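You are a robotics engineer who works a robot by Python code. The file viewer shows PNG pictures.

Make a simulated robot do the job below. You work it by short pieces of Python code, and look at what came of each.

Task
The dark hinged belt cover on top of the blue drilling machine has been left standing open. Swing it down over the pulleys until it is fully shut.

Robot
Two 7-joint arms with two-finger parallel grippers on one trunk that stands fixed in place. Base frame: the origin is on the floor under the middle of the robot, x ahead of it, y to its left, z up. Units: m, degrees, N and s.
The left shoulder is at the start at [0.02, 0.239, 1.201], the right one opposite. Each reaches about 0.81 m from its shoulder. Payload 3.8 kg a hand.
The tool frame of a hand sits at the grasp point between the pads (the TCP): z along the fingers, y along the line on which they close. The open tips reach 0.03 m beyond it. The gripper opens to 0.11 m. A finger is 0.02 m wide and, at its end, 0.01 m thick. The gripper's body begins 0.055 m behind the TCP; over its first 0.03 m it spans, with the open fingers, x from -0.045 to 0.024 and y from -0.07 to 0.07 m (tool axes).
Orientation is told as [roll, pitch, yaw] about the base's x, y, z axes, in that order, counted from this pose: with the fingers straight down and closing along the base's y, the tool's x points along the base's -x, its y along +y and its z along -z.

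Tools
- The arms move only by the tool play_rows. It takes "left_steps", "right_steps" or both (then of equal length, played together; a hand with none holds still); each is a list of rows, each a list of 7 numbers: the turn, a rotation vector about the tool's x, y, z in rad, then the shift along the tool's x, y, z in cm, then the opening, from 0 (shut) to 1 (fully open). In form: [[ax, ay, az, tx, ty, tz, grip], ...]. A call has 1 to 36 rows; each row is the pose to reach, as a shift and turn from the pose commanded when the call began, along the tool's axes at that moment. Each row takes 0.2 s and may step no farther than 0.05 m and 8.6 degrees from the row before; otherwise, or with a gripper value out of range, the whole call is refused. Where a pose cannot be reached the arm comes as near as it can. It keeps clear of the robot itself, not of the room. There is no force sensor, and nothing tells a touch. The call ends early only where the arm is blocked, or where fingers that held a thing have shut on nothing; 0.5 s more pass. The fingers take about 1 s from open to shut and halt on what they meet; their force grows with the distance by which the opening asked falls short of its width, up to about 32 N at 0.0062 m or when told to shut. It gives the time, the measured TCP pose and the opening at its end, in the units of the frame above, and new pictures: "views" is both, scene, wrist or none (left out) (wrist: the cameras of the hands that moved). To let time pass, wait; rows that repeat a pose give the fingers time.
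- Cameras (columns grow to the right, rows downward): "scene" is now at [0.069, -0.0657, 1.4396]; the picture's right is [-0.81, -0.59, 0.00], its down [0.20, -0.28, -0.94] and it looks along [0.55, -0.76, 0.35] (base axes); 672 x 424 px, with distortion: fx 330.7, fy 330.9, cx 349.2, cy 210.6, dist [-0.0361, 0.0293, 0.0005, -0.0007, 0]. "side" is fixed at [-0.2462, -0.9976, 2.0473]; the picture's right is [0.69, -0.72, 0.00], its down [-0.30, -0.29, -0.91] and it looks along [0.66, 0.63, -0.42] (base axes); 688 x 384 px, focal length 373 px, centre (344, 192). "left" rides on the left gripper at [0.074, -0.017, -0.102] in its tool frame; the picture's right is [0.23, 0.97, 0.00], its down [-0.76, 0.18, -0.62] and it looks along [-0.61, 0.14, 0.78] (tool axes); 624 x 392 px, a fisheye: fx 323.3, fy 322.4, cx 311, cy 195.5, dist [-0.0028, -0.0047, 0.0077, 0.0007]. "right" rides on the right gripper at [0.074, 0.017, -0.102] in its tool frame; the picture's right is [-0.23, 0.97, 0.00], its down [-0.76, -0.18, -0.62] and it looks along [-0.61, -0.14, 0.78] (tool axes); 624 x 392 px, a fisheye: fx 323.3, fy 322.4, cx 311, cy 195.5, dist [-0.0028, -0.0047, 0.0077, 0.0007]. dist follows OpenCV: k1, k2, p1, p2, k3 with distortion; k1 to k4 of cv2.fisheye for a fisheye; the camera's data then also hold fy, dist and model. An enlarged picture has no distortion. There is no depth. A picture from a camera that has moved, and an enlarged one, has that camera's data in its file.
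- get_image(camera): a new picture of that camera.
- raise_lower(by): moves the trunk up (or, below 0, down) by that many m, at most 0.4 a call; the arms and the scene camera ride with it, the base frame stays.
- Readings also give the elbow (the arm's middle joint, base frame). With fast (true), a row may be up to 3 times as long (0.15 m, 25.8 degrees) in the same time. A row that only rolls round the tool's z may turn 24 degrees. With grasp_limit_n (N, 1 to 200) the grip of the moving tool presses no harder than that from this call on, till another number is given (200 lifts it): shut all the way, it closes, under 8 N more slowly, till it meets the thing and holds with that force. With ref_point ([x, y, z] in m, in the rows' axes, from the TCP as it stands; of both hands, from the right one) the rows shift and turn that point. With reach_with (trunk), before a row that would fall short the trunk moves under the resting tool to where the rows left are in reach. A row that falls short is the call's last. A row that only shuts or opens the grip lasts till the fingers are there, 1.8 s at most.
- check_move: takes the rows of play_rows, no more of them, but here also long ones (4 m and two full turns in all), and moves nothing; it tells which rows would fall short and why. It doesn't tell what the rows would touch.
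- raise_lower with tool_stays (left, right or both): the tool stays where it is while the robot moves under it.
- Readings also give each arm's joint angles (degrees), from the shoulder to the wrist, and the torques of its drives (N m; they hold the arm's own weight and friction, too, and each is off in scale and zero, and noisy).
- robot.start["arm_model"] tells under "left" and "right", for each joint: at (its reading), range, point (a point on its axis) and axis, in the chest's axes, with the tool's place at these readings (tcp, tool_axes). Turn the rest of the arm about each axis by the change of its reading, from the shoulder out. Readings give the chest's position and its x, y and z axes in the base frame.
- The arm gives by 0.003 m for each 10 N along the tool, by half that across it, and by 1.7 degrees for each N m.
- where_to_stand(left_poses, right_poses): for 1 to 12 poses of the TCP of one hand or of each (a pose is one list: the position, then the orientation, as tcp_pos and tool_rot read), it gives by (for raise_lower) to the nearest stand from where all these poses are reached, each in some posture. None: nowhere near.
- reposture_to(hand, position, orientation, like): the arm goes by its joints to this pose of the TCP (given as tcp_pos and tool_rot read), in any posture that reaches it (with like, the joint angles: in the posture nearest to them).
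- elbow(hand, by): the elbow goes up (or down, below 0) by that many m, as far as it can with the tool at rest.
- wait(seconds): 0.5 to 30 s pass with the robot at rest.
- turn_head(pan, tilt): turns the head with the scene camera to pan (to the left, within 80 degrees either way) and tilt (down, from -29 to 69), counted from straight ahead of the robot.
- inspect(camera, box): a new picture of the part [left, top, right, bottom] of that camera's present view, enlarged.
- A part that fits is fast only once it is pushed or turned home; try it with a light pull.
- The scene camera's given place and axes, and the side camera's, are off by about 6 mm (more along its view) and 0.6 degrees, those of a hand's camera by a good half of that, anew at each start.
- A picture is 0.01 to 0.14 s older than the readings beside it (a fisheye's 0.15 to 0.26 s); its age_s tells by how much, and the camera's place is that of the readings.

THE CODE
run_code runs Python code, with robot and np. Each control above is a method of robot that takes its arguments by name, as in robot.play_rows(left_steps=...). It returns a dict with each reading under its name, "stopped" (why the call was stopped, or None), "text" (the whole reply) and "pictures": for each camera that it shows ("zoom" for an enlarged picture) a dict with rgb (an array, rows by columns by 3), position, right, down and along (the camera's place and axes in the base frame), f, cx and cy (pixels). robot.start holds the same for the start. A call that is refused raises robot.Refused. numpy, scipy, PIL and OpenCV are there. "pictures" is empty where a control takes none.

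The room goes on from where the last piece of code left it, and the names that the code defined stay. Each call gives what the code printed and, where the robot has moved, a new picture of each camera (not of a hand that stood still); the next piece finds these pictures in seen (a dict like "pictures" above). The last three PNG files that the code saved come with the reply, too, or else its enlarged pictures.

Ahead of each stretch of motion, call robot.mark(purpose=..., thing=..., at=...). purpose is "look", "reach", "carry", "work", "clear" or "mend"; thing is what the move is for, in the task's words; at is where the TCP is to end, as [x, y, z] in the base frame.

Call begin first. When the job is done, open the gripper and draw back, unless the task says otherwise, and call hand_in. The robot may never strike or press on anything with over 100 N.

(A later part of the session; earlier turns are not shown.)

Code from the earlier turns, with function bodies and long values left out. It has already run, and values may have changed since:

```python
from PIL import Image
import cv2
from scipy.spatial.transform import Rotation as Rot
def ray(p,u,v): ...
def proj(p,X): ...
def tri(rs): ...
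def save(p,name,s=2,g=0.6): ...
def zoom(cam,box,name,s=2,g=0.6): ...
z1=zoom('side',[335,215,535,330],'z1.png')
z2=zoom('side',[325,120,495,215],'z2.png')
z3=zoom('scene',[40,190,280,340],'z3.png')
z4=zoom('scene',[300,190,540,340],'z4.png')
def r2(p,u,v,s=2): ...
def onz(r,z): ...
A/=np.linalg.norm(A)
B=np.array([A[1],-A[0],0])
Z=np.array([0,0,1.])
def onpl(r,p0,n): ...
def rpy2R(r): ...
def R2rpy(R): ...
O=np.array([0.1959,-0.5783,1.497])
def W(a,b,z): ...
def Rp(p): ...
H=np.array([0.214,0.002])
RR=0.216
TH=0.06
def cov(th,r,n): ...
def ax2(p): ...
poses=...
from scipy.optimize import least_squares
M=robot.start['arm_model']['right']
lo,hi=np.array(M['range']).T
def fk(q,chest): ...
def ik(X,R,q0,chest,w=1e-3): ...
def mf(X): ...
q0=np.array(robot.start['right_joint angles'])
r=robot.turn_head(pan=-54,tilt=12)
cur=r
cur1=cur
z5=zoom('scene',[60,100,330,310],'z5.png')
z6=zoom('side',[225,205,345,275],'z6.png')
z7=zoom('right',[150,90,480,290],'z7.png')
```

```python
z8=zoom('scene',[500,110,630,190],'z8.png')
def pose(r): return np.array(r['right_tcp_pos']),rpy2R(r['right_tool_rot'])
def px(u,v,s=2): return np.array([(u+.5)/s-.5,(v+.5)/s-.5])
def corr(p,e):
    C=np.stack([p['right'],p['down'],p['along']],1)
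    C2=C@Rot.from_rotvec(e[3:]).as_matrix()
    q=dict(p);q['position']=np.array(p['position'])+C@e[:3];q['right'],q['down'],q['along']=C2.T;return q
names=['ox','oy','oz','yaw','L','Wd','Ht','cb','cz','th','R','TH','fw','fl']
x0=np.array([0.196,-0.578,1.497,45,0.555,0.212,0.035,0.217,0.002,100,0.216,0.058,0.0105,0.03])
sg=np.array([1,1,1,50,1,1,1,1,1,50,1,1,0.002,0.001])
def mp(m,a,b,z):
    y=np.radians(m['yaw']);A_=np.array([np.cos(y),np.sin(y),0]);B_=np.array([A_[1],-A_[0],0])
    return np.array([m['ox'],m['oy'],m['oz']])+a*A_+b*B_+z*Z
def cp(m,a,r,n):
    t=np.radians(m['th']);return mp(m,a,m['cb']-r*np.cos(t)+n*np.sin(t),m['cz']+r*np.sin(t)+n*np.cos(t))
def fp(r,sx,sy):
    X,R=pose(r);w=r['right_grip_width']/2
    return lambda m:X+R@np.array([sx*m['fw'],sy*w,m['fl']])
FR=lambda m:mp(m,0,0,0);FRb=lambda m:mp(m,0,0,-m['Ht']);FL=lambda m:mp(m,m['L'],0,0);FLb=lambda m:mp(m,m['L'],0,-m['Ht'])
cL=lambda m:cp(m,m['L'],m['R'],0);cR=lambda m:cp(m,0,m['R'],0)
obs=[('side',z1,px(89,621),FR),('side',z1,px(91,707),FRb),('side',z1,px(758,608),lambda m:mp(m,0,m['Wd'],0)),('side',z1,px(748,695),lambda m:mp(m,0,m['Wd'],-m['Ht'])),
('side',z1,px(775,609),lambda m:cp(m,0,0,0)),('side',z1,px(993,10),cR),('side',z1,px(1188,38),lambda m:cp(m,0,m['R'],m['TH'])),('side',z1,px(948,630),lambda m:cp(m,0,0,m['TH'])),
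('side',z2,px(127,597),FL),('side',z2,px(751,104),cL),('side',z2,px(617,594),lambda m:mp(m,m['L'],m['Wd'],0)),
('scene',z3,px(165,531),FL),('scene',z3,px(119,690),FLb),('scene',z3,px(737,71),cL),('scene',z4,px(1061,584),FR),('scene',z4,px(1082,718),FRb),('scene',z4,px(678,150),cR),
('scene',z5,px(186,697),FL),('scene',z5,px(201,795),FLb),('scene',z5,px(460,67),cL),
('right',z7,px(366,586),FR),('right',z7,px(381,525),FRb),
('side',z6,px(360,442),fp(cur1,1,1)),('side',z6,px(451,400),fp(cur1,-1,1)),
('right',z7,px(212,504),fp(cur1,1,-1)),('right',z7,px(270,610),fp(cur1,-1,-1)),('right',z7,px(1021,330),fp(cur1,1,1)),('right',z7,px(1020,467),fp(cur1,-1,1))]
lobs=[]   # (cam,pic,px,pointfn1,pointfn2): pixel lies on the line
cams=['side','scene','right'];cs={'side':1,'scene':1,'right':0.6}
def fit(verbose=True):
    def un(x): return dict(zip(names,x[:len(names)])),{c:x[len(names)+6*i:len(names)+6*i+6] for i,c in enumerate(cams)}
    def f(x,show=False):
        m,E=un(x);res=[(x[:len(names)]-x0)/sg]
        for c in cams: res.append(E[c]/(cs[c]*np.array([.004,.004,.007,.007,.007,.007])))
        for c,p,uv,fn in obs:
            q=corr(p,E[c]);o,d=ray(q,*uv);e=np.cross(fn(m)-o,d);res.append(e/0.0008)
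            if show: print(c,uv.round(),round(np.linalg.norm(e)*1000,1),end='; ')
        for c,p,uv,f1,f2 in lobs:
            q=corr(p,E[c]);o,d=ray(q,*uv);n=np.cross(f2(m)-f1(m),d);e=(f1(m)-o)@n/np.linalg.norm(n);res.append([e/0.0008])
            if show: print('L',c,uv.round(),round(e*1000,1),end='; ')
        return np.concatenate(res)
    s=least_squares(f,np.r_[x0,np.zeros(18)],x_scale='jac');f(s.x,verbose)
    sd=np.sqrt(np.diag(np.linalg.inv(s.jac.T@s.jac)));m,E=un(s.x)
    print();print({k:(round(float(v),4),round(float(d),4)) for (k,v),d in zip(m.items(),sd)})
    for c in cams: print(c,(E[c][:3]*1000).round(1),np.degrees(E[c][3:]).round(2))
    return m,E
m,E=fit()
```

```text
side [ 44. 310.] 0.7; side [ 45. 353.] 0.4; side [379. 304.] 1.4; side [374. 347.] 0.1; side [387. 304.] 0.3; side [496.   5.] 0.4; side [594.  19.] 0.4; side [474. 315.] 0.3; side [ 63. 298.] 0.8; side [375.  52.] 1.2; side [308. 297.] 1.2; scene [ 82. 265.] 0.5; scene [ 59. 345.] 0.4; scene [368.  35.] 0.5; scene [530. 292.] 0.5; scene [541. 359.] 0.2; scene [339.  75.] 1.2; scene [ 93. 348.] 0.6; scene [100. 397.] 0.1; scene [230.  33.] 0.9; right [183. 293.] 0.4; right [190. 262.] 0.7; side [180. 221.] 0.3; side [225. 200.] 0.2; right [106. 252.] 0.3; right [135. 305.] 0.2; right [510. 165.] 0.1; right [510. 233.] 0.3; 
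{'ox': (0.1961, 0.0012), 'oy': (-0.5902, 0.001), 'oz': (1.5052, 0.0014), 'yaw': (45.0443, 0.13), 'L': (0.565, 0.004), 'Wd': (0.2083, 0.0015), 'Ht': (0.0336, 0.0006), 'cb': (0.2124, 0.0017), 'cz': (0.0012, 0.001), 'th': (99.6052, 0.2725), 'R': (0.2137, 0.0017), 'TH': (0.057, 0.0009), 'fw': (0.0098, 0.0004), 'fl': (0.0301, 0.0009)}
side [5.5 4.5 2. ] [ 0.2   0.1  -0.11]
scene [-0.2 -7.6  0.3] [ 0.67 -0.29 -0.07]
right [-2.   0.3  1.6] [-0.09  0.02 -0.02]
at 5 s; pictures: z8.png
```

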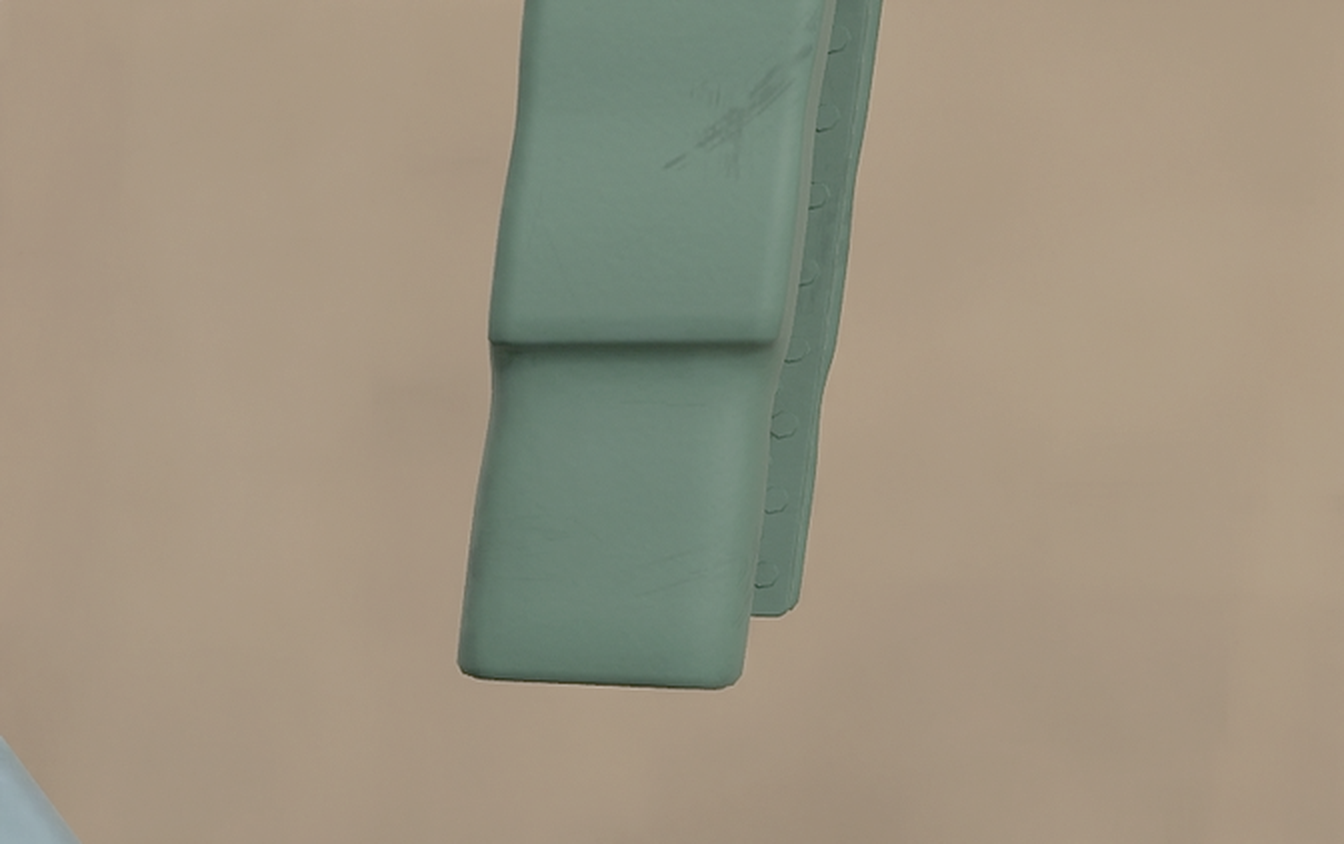

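```python
obs.append(('scene',z8,px(798,617),fp(cur1,1,-1)))
m,E=fit(False)
def setm(m):
    global O,A,B,H,RR,TH
    O=mp(m,0,0,0);A=mp(m,1,0,0)-O;B=mp(m,0,1,0)-O;H=np.array([m['cb'],m['cz']]);RR=m['R'];TH=m['TH']
setm(m)
def fromU(a,U,p,w):
    f,u=ax2(p);return W(a,*(np.array(U)-0.03*f-w/2*u)),Rp(p),w
def fromT(a,T,p,w):
    f,u=ax2(p);return W(a,*(np.array(T)-0.03*f+w/2*u)),Rp(p),w
def rows(path,base):
    X0,Ra=base
    return [[float(v) for v in np.r_[Rot.from_matrix(Ra.T@R).as_rotvec(),100*Ra.T@(X-X0),min(1,w/0.11)]] for X,R,w in path]
cmd=(np.array([0.1042,-0.4934,1.6678]),rpy2R([-0.1,0,-0.1]))
chest=np.array(cur['chest position'])
for a_ in (0.07,0.12,0.17):
    path=[fromU(a_,(0.24,0.245),38,.11),fromU(a_,(0.30,0.218),39,.11)]
    for th,p,d,w in((99.6,40,.022,.11),(88,43,.022,.08),(75,46,.022,.058),(60,46,.03,.064),(45,43,.035,.065)):
        f,u=ax2(p);path.append(fromU(a_,cov(th,RR,TH)+d*f,p,w))
    for th,p,d,w in((30,40,.03,.075),(15,40,.022,.09),(6,40,.015,.11),(1,40,0,.11)):
        f,u=ax2(p);path.append(fromT(a_,cov(th,RR,0)+d*f,p,w))
    print(a_,robot.check_move(right_steps=rows(path,cmd))['text'])
    q=np.array(cur['right_joint angles'])
    for X,R,w in path:
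        q,e=ik(X,R,q,chest);print(q.round(0),round(e,3),mf(fk(q,chest)[2][[3,5]]).round(3).tolist())
```

```text
{'ox': (0.1962, 0.001), 'oy': (-0.5901, 0.001), 'oz': (1.5053, 0.0013), 'yaw': (45.0445, 0.1261), 'L': (0.5648, 0.0039), 'Wd': (0.2082, 0.0015), 'Ht': (0.0336, 0.0006), 'cb': (0.2123, 0.0016), 'cz': (0.0012, 0.001), 'th': (99.6062, 0.272), 'R': (0.2136, 0.0016), 'TH': (0.057, 0.0009), 'fw': (0.0099, 0.0004), 'fl': (0.03, 0.0008)}
side [5.4 4.6 2.4] [ 0.21  0.1  -0.12]
scene [-0.5 -7.9  0.4] [ 0.65 -0.27 -0.09]
right [-2.   0.2  1.6] [-0.1   0.03 -0.03]
0.07 every row is in reach
[135.   6.  72.  65.  85.  75.  50.] 0.0 [[0.233, -0.173, 0.194], [0.07, 0.033, 0.337]]
[132.  16.  74.  50.  86.  72.  58.] 0.0 [[0.197, -0.136, 0.172], [0.07, 0.094, 0.314]]
[129.  18.  76.  48.  87.  70.  58.] 0.0 [[0.192, -0.123, 0.157], [0.07, 0.117, 0.287]]
[132.  16.  73.  50.  83.  76.  59.] 0.0 [[0.195, -0.138, 0.175], [0.07, 0.09, 0.322]]
[135.  11.  71.  57.  80.  82.  56.] 0.0 [[0.212, -0.16, 0.191], [0.07, 0.054, 0.345]]
[134.   1.  71.  76.  80.  82.  45.] 0.0 [[0.258, -0.191, 0.196], [0.07, -0.0, 0.329]]
[133.  -8.  70.  95.  82.  79.  34.] 0.0 [[0.297, -0.222, 0.192], [0.07, -0.056, 0.295]]
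[132. -13.  69. 109.  86.  77.  25.] 0.0 [[0.32, -0.242, 0.186], [0.07, -0.094, 0.259]]
[130. -16.  70. 119.  89.  75.  18.] 0.0 [[0.335, -0.25, 0.177], [0.07, -0.117, 0.218]]
[129. -17.  72. 123.  91.  74.  15.] 0.0 [[0.339, -0.249, 0.171], [0.07, -0.122, 0.197]]
[129. -18.  71. 127.  91.  74.  13.] 0.0 [[0.343, -0.254, 0.17], [0.07, -0.134, 0.188]]
0.12 every row is in reach
[131.   2.  72.  66.  85.  75.  55.] 0.0 [[0.263, -0.181, 0.184], [0.12, 0.033, 0.337]]
[128.  11.  74.  52.  86.  72.  62.] 0.0 [[0.228, -0.142, 0.165], [0.12, 0.094, 0.314]]
[126.  13.  76.  50.  88.  70.  63.] 0.0 [[0.223, -0.128, 0.151], [0.12, 0.117, 0.287]]
[129.  11.  73.  51.  84.  77.  63.] 0.0 [[0.226, -0.144, 0.169], [0.12, 0.09, 0.322]]
[132.   6.  71.  58.  81.  82.  60.] 0.0 [[0.242, -0.166, 0.183], [0.12, 0.054, 0.345]]
[131.  -4.  71.  77.  80.  82.  50.] 0.0 [[0.288, -0.201, 0.184], [0.12, -0.0, 0.329]]
[129. -13.  70.  96.  83.  80.  40.] 0.0 [[0.327, -0.236, 0.175], [0.12, -0.056, 0.295]]
[127. -19.  69. 110.  86.  77.  32.] 0.0 [[0.351, -0.259, 0.164], [0.12, -0.094, 0.259]]
[123. -22.  67. 120.  90.  78.  25.] 0.0 [[0.37, -0.262, 0.142], [0.12, -0.117, 0.218]]
[119. -22.  66. 124.  94.  80.  23.] 0.0 [[0.378, -0.254, 0.125], [0.12, -0.122, 0.197]]
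[115. -22.  62. 128.  95.  84.  21.] 0.0 [[0.385, -0.248, 0.109], [0.12, -0.134, 0.188]]
0.17 every row is in reach
[129.  -2.  72.  66.  85.  75.  60.] 0.0 [[0.287, -0.188, 0.174], [0.17, 0.033, 0.337]]
[126.   7.  73.  51.  86.  72.  67.] 0.0 [[0.251, -0.147, 0.157], [0.17, 0.094, 0.314]]
[123.  10.  75.  49.  87.  70.  68.] 0.0 [[0.247, -0.133, 0.143], [0.17, 0.117, 0.287]]
[127.   7.  73.  50.  84.  77.  68.] 0.0 [[0.249, -0.15, 0.162], [0.17, 0.09, 0.322]]
[129.   2.  72.  57.  81.  82.  65.] 0.0 [[0.266, -0.173, 0.175], [0.17, 0.054, 0.345]]
[128.  -8.  71.  76.  81.  83.  56.] 0.0 [[0.312, -0.211, 0.172], [0.17, -0.0, 0.329]]
[126. -18.  70.  96.  83.  80.  46.] 0.0 [[0.352, -0.251, 0.159], [0.17, -0.056, 0.295]]
[117. -22.  61. 109.  90.  84.  39.] 0.0 [[0.381, -0.252, 0.118], [0.17, -0.094, 0.259]]
[106. -22.  53. 120.  97.  91.  35.] 0.0 [[0.398, -0.238, 0.068], [0.17, -0.117, 0.218]]
[102. -22.  52. 124.  99.  93.  33.] 0.0 [[0.403, -0.234, 0.048], [0.17, -0.122, 0.197]]
[ 99. -22.  49. 127. 100.  96.  32.] 0.0 [[0.406, -0.232, 0.033], [0.17, -0.134, 0.188]]
at 5 s; pictures: scene, side
```

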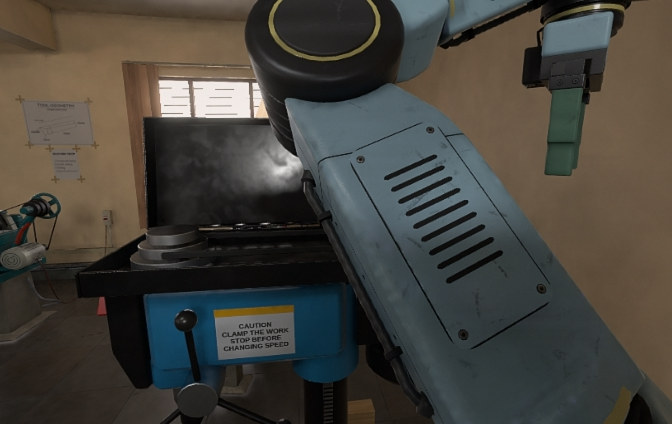

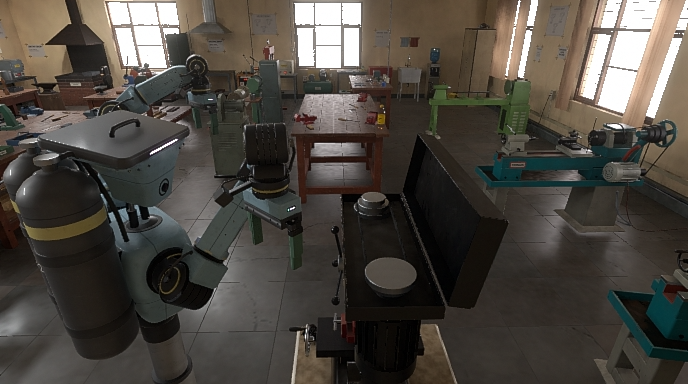

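```python
a_=0.075
def ease(s): return s*s*(3-2*s)
def interp(p0,p1,s):
    rv=Rot.from_matrix(p0[1].T@p1[1]).as_rotvec()
    return p0[0]+(p1[0]-p0[0])*s,p0[1]@Rot.from_rotvec(rv*s).as_matrix(),p0[2]+(p1[2]-p0[2])*s
def play(path,purpose,**k):
    global cmd,cur
    robot.mark(purpose=purpose,thing='belt cover',at=[float(v) for v in path[-1][0]])
    cur=robot.play_rows(right_steps=rows(path,cmd),**k)
    cmd=path[-1][:2]
    X,R=pose(cur)
    print('stopped',cur['stopped']);print('\n'.join(l for l in cur['text'].split('\n') if not l.startswith('left')))
    print('err mm (a,b,z)',((mf(X)-mf(cmd[0]))*1000).round(1),'deg',np.degrees(Rot.from_matrix(cmd[1].T@R).as_rotvec()).round(2))
goal=fromU(a_,(0.268,0.236),39,.11)
N=18
path=[interp((*cmd,.11),goal,ease(i/N)) for i in range(1,N+1)]
c=robot.check_move(right_steps=rows(path,cmd))['text'];print(c)
if c.startswith('every'): play(path,'reach')
```

```text
every row is in reach
stopped None
time_s: 9.2
right_tcp_pos: [0.3976, -0.684, 1.7162]
right_tool_rot: [-51.1, 0.0, 45.3]
right_grip_width: 0.1102
right_joint angles: [135.5, 9.5, 77.0, 58.8, 80.6, 71.7, 54.2]
right_joint torques: [10.45, -6.07, -5.03, -3.1, 0.49, -0.64, -0.02]
right_elbow: [0.2364, -0.3182, 1.6988]
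right joints allow a turn about the tool's z of: [110.0, -230.0]
trunk travel left (down, up): [-0.568, 0.002]
chest position: [-0.0013, 0.0004, 1.4707]
chest axes: [[1.0, 0.0, 0.0], [0.0, 1.0, -0.0002], [0.0, 0.0002, 1.0]]
head pan, tilt: [-53.9, 12.0]
err mm (a,b,z) [ 0.8 -1.2 -1.3] deg [ 0.1  -0.2  -0.16]
at 9 s; pictures: scene, right, side
```

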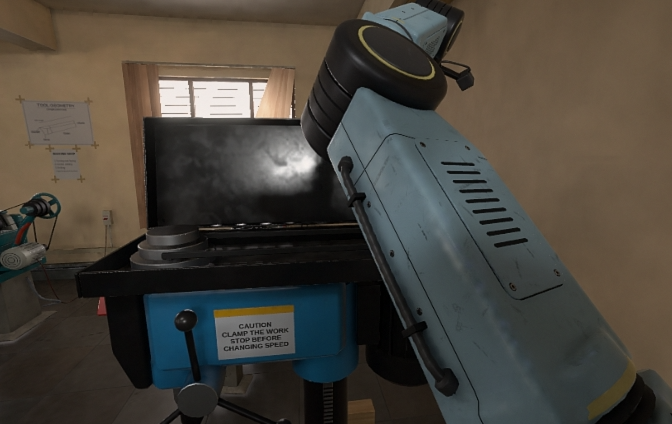

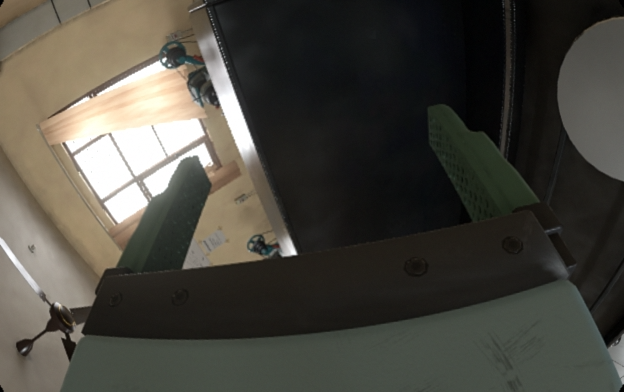

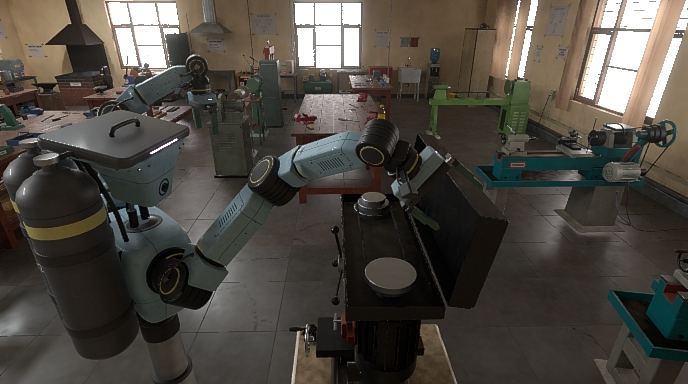

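```python
def overlay(p,cam,name,th=None,s=2,g=0.55):
    q=corr(p,E[cam]);mm=dict(m)
    if th is not None: mm['th']=th
    a=(255*(p['rgb']/255.)**g).astype(np.uint8);a=cv2.resize(a,None,fx=s,fy=s,interpolation=cv2.INTER_CUBIC)
    def ln(X,Y,c,n=60):
        Pn=np.linspace(X,Y,n);Pn=Pn[(Pn-q['position'])@q['along']>0.01]
        if len(Pn)==0:return
        for u,v in proj(q,Pn):
            if abs(u)<5000 and abs(v)<5000: cv2.circle(a,(int(round((u+.5)*s-.5)),int(round((v+.5)*s-.5))),1,c,-1)
    L=m['L'];cs_=[(0,0),(m['R'],0),(m['R'],m['TH']),(0,m['TH'])]
    for i in range(4):
        ln(cp(mm,0,*cs_[i]),cp(mm,L,*cs_[i]),(255,0,0),100);ln(cp(mm,0,*cs_[i]),cp(mm,0,*cs_[i-1]),(255,0,0),20)
    ts=[(0,0),(m['Wd'],0),(m['Wd'],-m['Ht']),(0,-m['Ht'])]
    for i in range(4):
        ln(mp(m,0,*ts[i]),mp(m,L,*ts[i]),(0,255,0),100);ln(mp(m,0,*ts[i]),mp(m,0,*ts[i-1]),(0,255,0),20)
    for sy in(1,-1): ln(fp(cur,1,sy)(m),fp(cur,-1,sy)(m),(255,255,0),8)
    Image.fromarray(a).save(name)
cur2=cur;S2=dict(seen)
overlay(seen['right'],'right','o1.png')
z9=robot.inspect(camera='side',box=[380,150,530,240])['pictures']['zoom'];overlay(z9,'side','o2.png')
```

```text
at 9 s; pictures: o1.png, o2.png
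```

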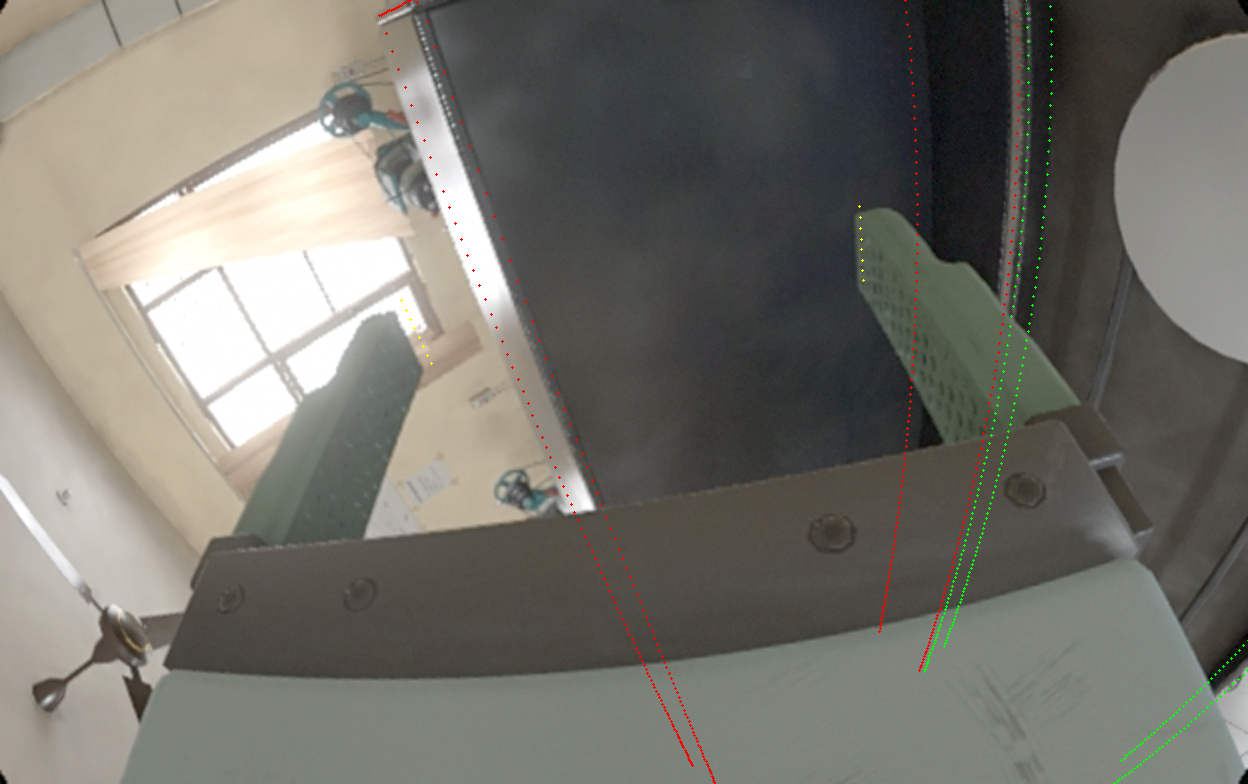

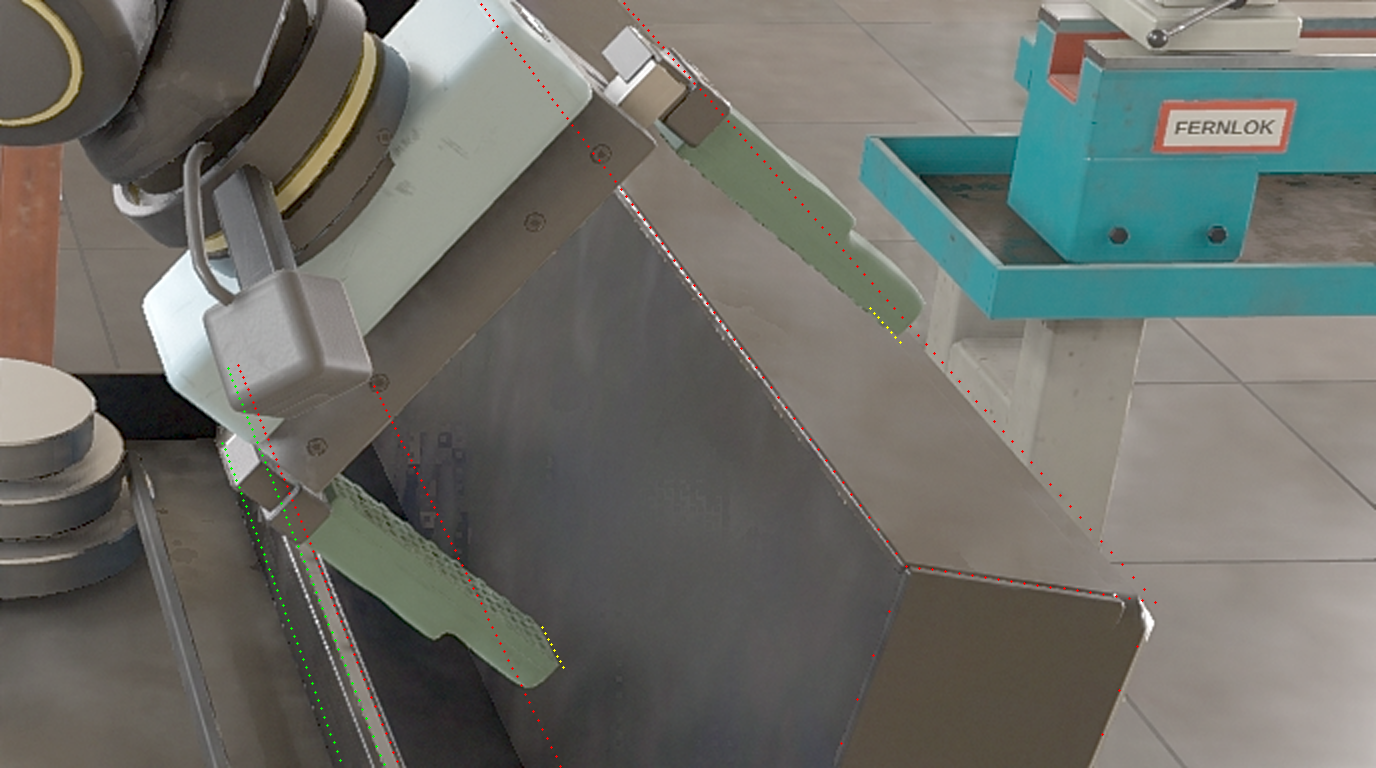

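```python
f,u=ax2(40)
U0=np.array([0.268,0.236]);U2=cov(m['th'],RR,TH)+0.024*f+0.001*u;U1=np.array([0.303,0.222])
N=9;path=[]
for i in range(1,N+1):
    s=ease(i/N);path.append(fromU(a_,(1-s)**2*U0+2*s*(1-s)*U1+s*s*U2,39+s,.11))
play(path,'reach')
z=robot.inspect(camera='side',box=[380,160,530,250])['pictures']['zoom'];overlay(z,'side','o2.png')
```

```text
stopped None
time_s: 11.2
right_tcp_pos: [0.4372, -0.7228, 1.672]
right_tool_rot: [-50.7, -0.1, 45.3]
right_grip_width: 0.1102
right_joint angles: [130.6, 17.3, 80.0, 48.9, 82.8, 67.5, 58.6]
right_joint torques: [9.23, -4.99, -3.26, -1.63, -0.17, 0.25, -0.04]
right_elbow: [0.2478, -0.363, 1.6669]
right joints allow a turn about the tool's z of: [110.0, -230.0]
trunk travel left (down, up): [-0.568, 0.002]
chest position: [0.0001, -0.0005, 1.4707]
chest axes: [[1.0, 0.0, 0.0004], [0.0, 1.0, -0.0004], [-0.0004, 0.0004, 1.0]]
head pan, tilt: [-53.9, 12.0]
err mm (a,b,z) [ 1.4 -0.5  1.9] deg [ 0.7  -0.26 -0.09]
at 11 s; pictures: scene, right, side, o2.png
```

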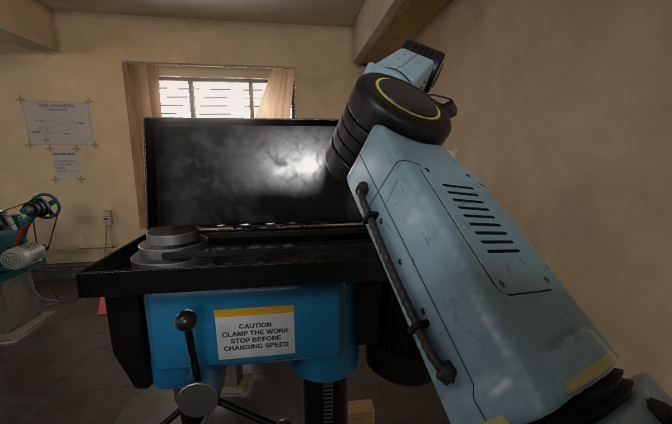

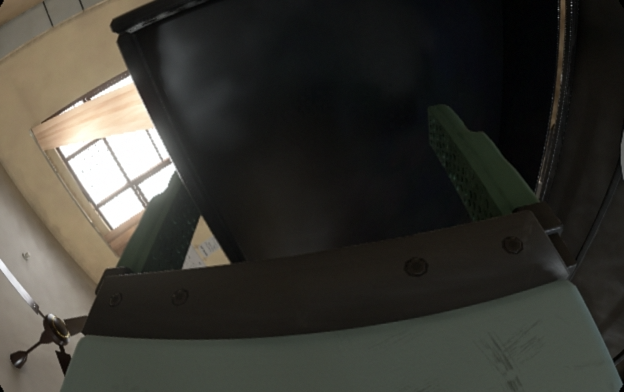

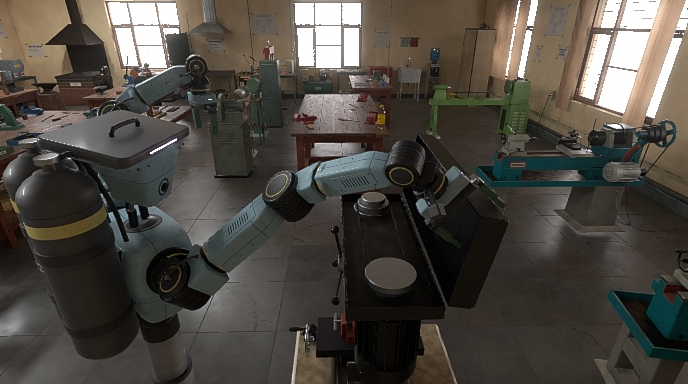

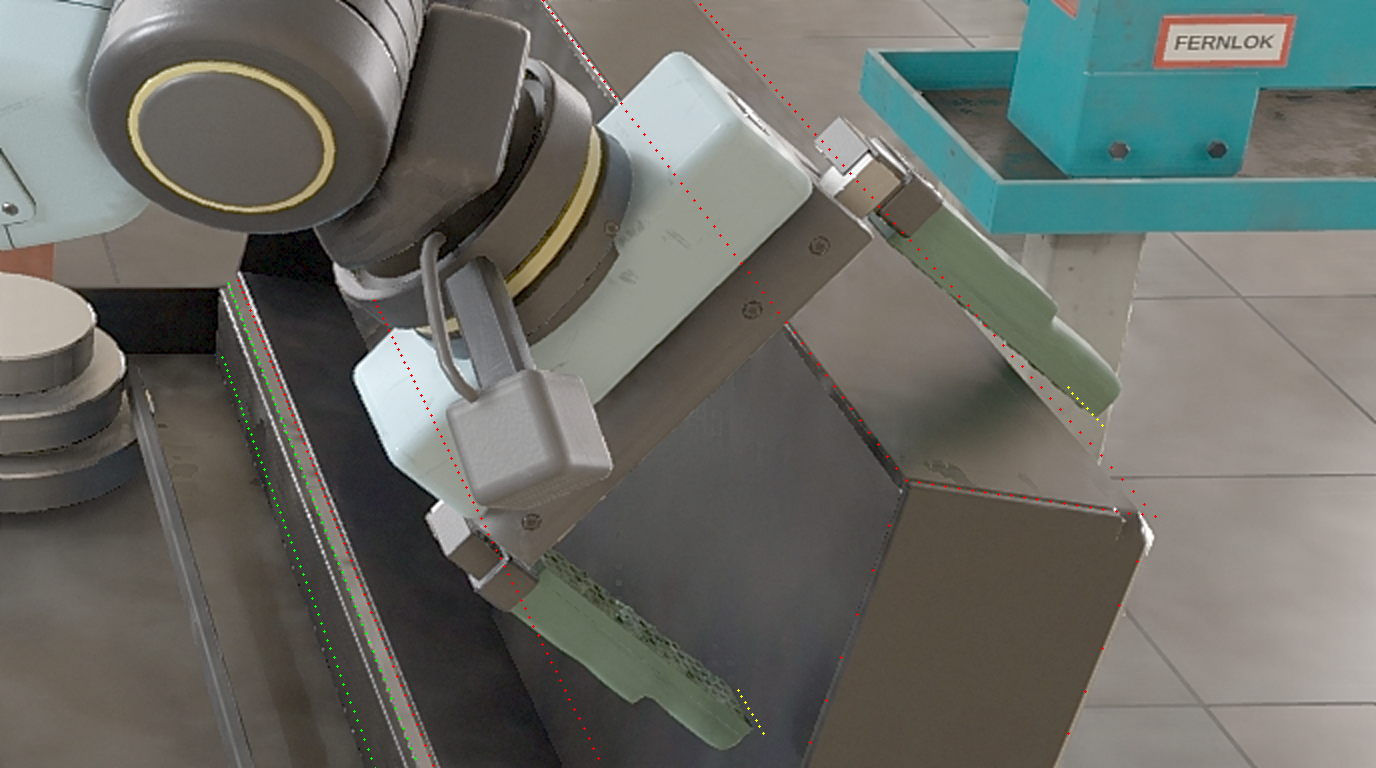

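```python
def cageU(th):
    p=np.interp(th,[20,45,60,78,88,99.6],[38,45,48,48,45,40])
    d=np.interp(th,[20,45,60,78,99.6],[.045,.038,.032,.026,.024])
    off=np.interp(th,[70,85,95,99.6],[0,-.001,-.001,.001])
    w=np.interp(th,[45,60,78,84,99.6],[.064,.063,.059,.068,.11])
    f,u=ax2(p);return fromU(a_,cov(th,RR,TH)+d*f+off*u,p,w)
N=10
path=[cageU(99.6+(78-99.6)*ease(i/N)) for i in range(1,N+1)]
c=robot.check_move(right_steps=rows(path,cmd))['text'];print(c)
if c.startswith('every'):
    play(path,'work',grasp_limit_n=12)
    z=robot.inspect(camera='side',box=[330,140,530,320])['pictures']['zoom'];overlay(z,'side','o2.png',th=78)
```

```text
every row is in reach
stopped None
time_s: 13.7
right_tcp_pos: [0.3961, -0.6789, 1.7091]
right_tool_rot: [-42.6, -0.1, 45.1]
right_grip_width: 0.0982
right_joint angles: [136.1, 13.4, 75.4, 49.9, 75.9, 80.9, 60.2]
right_joint torques: [9.82, -5.97, -3.85, -0.64, -0.96, 1.96, -0.05]
right_elbow: [0.2252, -0.3383, 1.6985]
right joints allow a turn about the tool's z of: [110.0, -240.0]
trunk travel left (down, up): [-0.568, 0.002]
chest position: [0.0014, -0.0012, 1.4701]
chest axes: [[1.0, 0.0, -0.0013], [0.0, 1.0, 0.0012], [0.0013, -0.0012, 1.0]]
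head pan, tilt: [-53.9, 12.0]
err mm (a,b,z) [ 3.4  5.6 -1.1] deg [ 0.6  -0.11  0.03]
at 14 s; pictures: scene, right, side, o2.png
```

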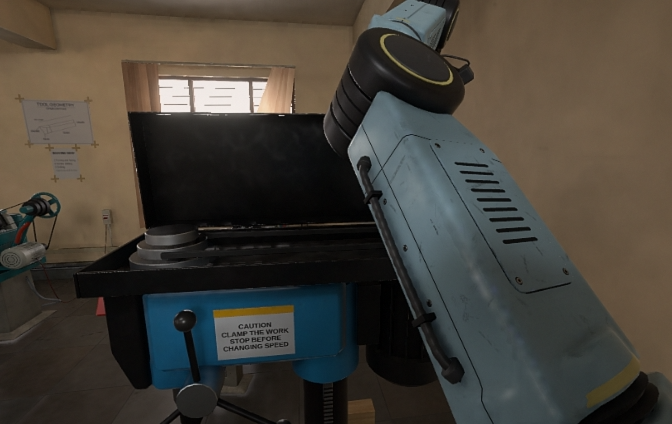

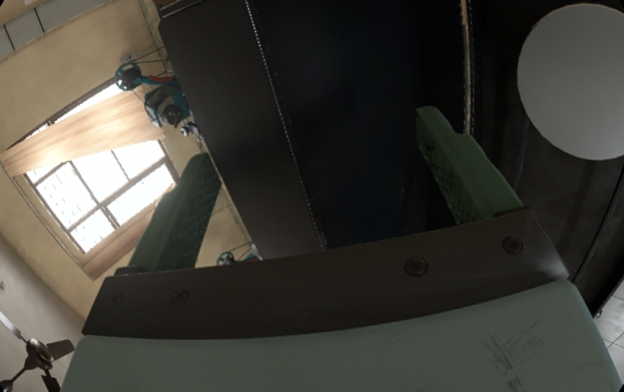

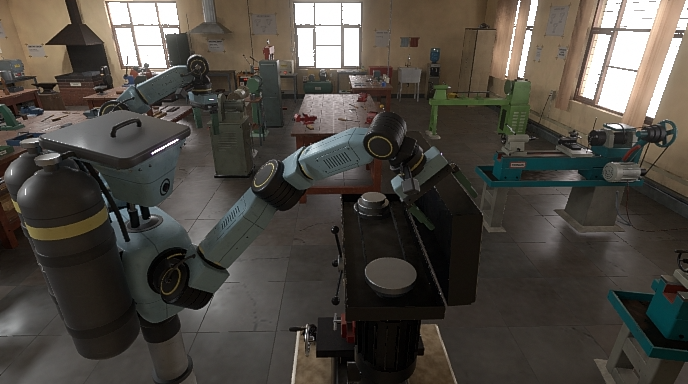

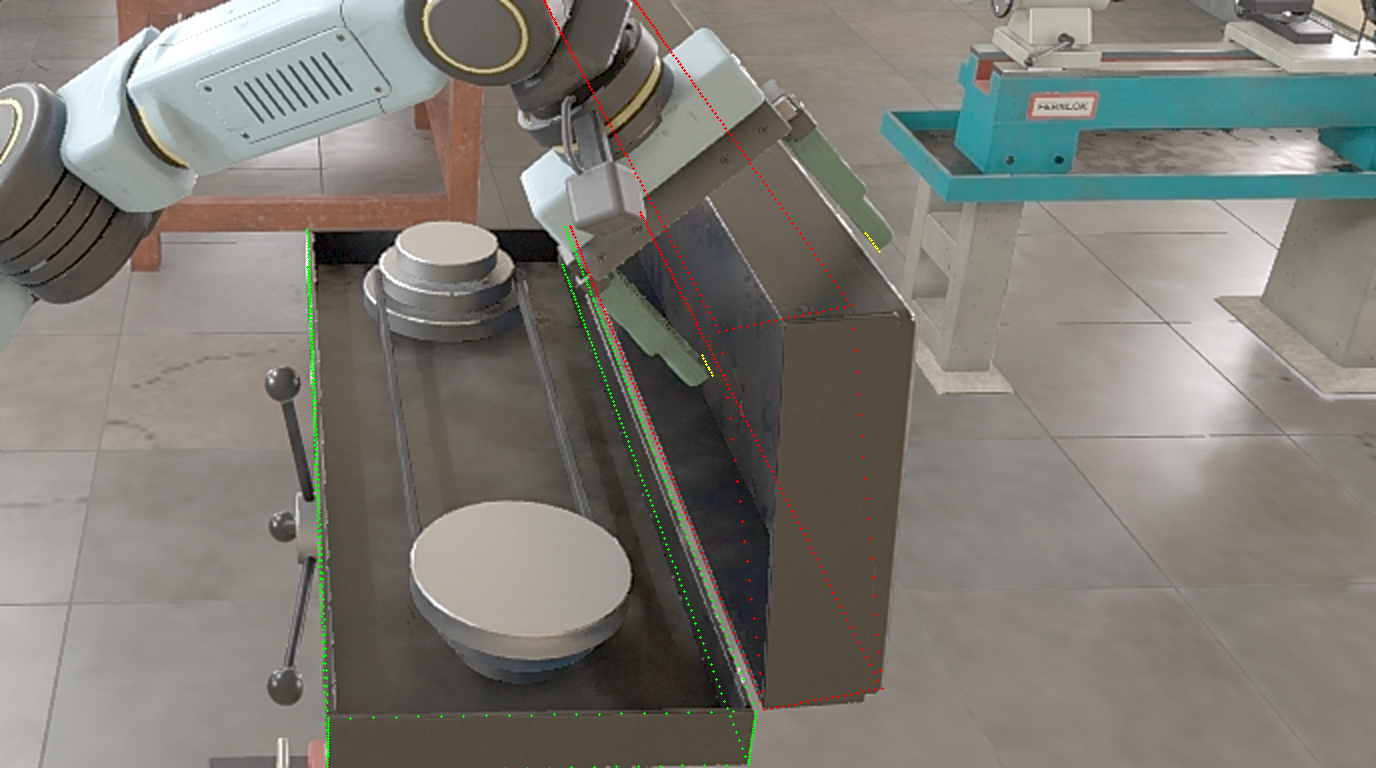

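```python
cur3=cur
def onA(p,cam,uv,a=0):
    return mf(onpl(ray(corr(p,E[cam]),*px(*uv)),O+a*A,A))[1:]
rim=onA(z,'side',(783,320));print('rim',rim,np.linalg.norm(rim-H),np.degrees(np.arctan2(rim[1]-H[1],H[0]-rim[0])))
thm=np.degrees(np.arctan2(rim[1]-H[1],H[0]-rim[0]))
def state(r,th):
    X,R=pose(r);w=r['right_grip_width']
    for n,c in (('corner',cov(th,RR,TH)),('rim',cov(th,RR,0))):
        v=R.T@(W(a_,*c)-X);print(n,'from tip',round(0.03-v[2],4),'gap to upper',round(v[1]+w/2,4),'gap to lower',round(w/2-v[1],4))
state(cur,thm)
zz=robot.inspect(camera='side',box=[410,165,500,225]);print(zz['text']);z10=zz['pictures']['zoom'];overlay(z10,'side','o2.png',th=thm)
g=robot.get_image(camera='right');print(g['text']);overlay(g['pictures']['right'],'right','o1.png',th=thm)
def jac(r):
    q=np.array(r['right_joint angles']);x,R,_=fk(q,chest);J=[]
    for i in range(7):
        d=np.zeros(7);d[i]=.01;x2,R2,_=fk(q+d,chest);J.append(np.r_[x2-x,Rot.from_matrix(R2@R.T).as_rotvec()]/np.radians(.01))
    return np.array(J)
def gfeat(r):
    q=np.array(r['right_joint angles'])
    def h(q): x,R,p=fk(q,chest);return np.array([p[3][2],p[5][2],x[2]])
    return np.array([(h(q+.01*np.eye(7)[i])-h(q))/np.radians(.01) for i in range(7)])
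gm=np.linalg.lstsq(np.vstack([gfeat(r) for r in(cur1,cur2)]),np.r_[cur1['right_joint torques'],cur2['right_joint torques']],rcond=None)[0]
def force(r,pt):
    X,R=pose(r);J=jac(r);Jp=J[:,:3]+np.cross(J[:,3:],R@np.array(pt));t=np.array(r['right_joint torques'])-gfeat(r)@gm
    wt=np.array([1,1,1,1,3,3,3])[:,None]
    F=-np.linalg.lstsq(Jp*wt,t*wt[:,0],rcond=None)[0];print('force on hand a,b,z',np.round([F@A,F@B,F@Z],1),'tool',(R.T@F).round(1),'res',(t+Jp@F).round(2))
force(cur2,[0,-.05,.025]);force(cur,[0,-.05,.025])
```

```text
rim [0.19501289 0.21518014] 0.21469102178607816 85.36840694886196
corner from tip 0.0087 gap to upper 0.0039 gap to lower 0.0943
rim from tip 0.0438 gap to upper 0.0488 gap to lower 0.0494
6.40 times; it has an f, cx and cy of its own
taken
force on hand a,b,z [ 0.4 -0.7 -0.3] tool [-0.4  0.6 -0.4] res [-0.23  0.11 -0.48  0.24  0.12  0.04 -0.04]
force on hand a,b,z [-0.4 12.3  6.8] tool [  0.4 -13.6   3.3] res [-0.07 -0.01 -0.15  0.18  0.04  0.   -0.03]
at 17 s; pictures: o2.png, o1.png
```

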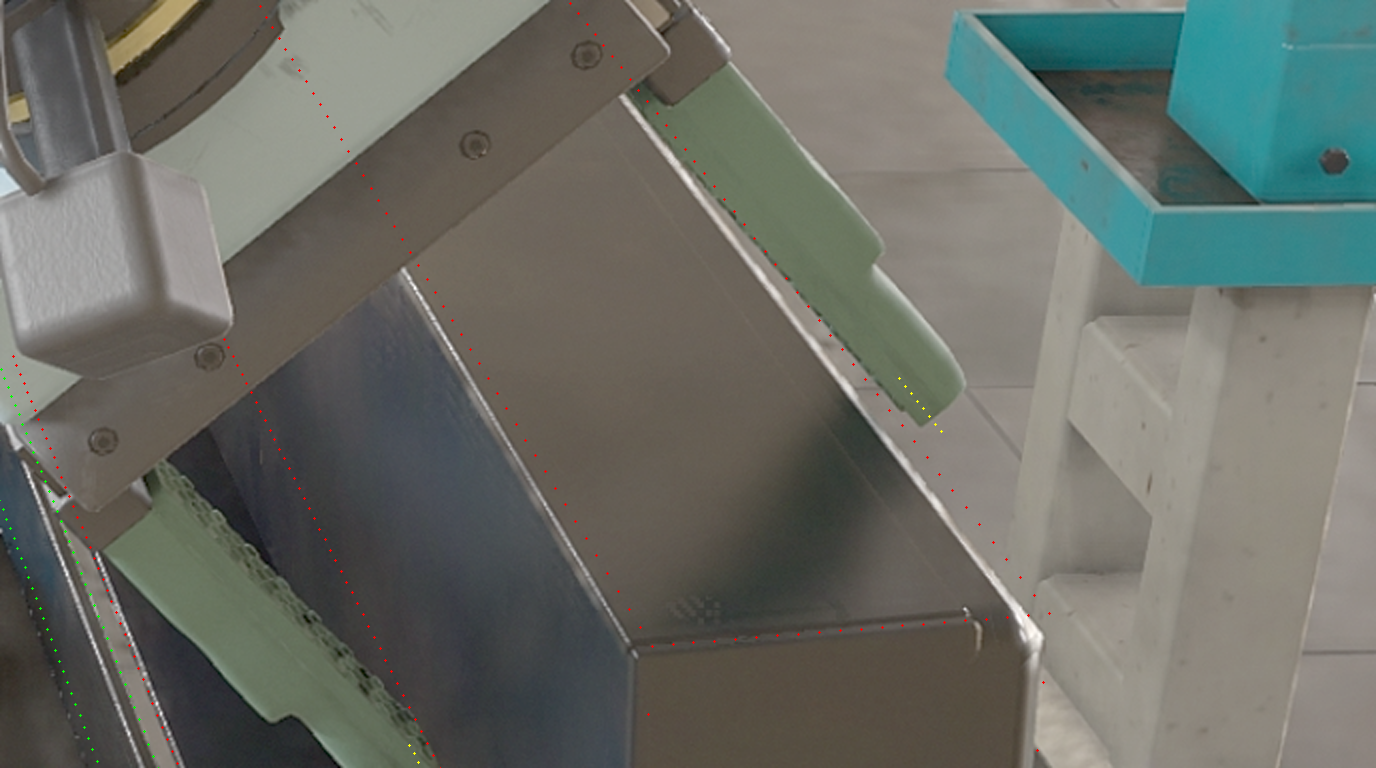

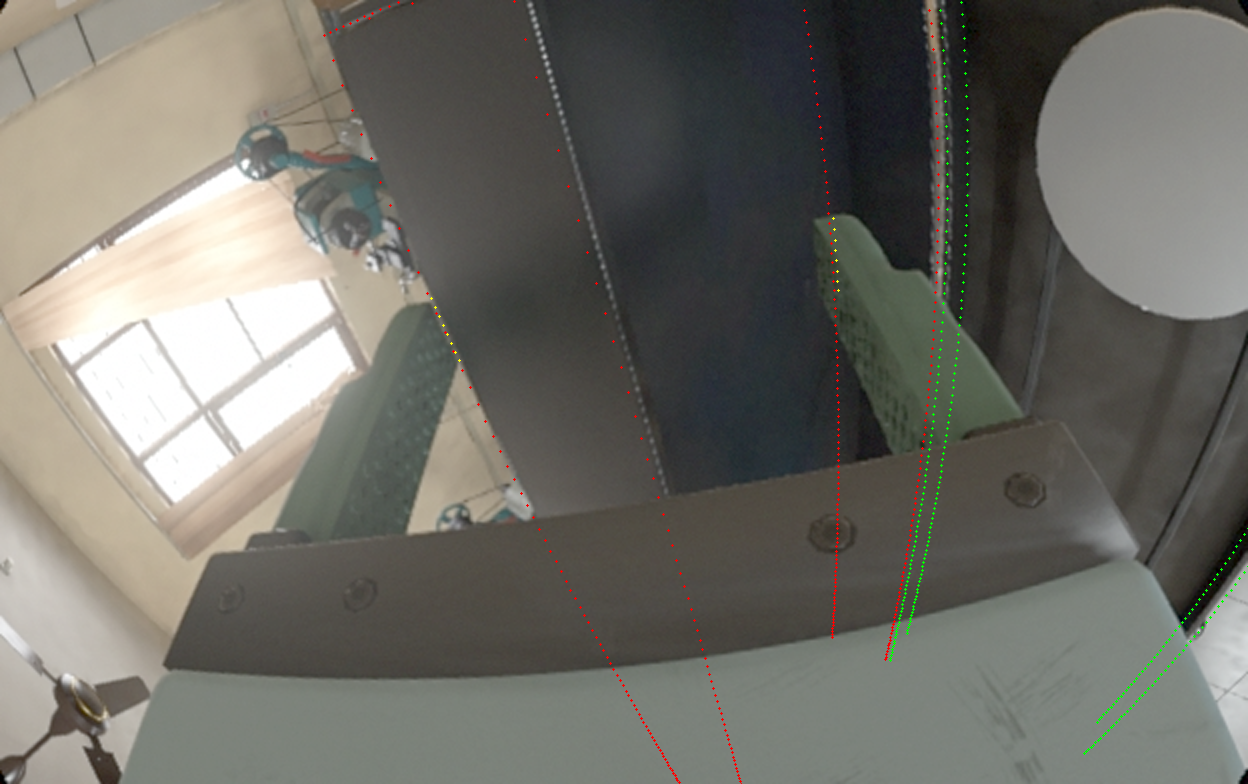

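```python
print(zz.keys())
cur=robot.wait(seconds=0.5);print(cur['text']);force(cur,[0,-.047,.022])
z=robot.inspect(camera='side',box=[330,140,530,320])['pictures']['zoom'];overlay(z,'side','o2.png',th=85)
state(cur,85)
X,R=pose(cur);print(((mf(X)-mf(cmd[0]))*1000).round(1))
```

```text
dict_keys(['stopped', 'text', '6.40 times; it has an f, cx and cy of its own', 'pictures'])
time_s: 19.4
left_tcp_pos: [0.3621, 0.2378, 1.7193]
left_tool_rot: [0.1, 0.0, 0.0]
left_grip_width: 0.1098
left_joint angles: [164.2, 22.4, -136.7, 64.9, -30.1, 115.2, -152.9]
left_joint torques: [9.42, -2.65, 3.21, -3.2, 0.02, 0.02, -0.12]
left_elbow: [0.1245, 0.3429, 1.76]
right_tcp_pos: [0.3934, -0.6791, 1.713]
right_tool_rot: [-43.2, 0.0, 45.0]
right_grip_width: 0.0863
right_joint angles: [136.3, 13.1, 75.1, 50.0, 76.1, 80.5, 60.2]
right_joint torques: [7.08, -3.93, -2.59, -0.3, -1.45, 2.91, -0.23]
right_elbow: [0.2275, -0.3385, 1.6999]
trunk travel left (down, up): [-0.568, 0.002]
chest position: [0.0013, -0.0003, 1.4708]
chest axes: [[1.0, 0.0, -0.0008], [0.0, 1.0, 0.0009], [0.0008, -0.0009, 1.0]]
head pan, tilt: [-53.9, 12.0]
force on hand a,b,z [-0.9 12.  13. ] tool [  0.9 -17.6  -1.3] res [-0.18  0.19 -0.44 -0.49 -0.04  0.02 -0.19]
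corner from tip 0.0053 gap to upper 0.0004 gap to lower 0.0859
rim from tip 0.0406 gap to upper 0.0452 gap to lower 0.0411
[1.3 3.8 2.8]
at 20 s; pictures: scene, right, side, o2.png
```

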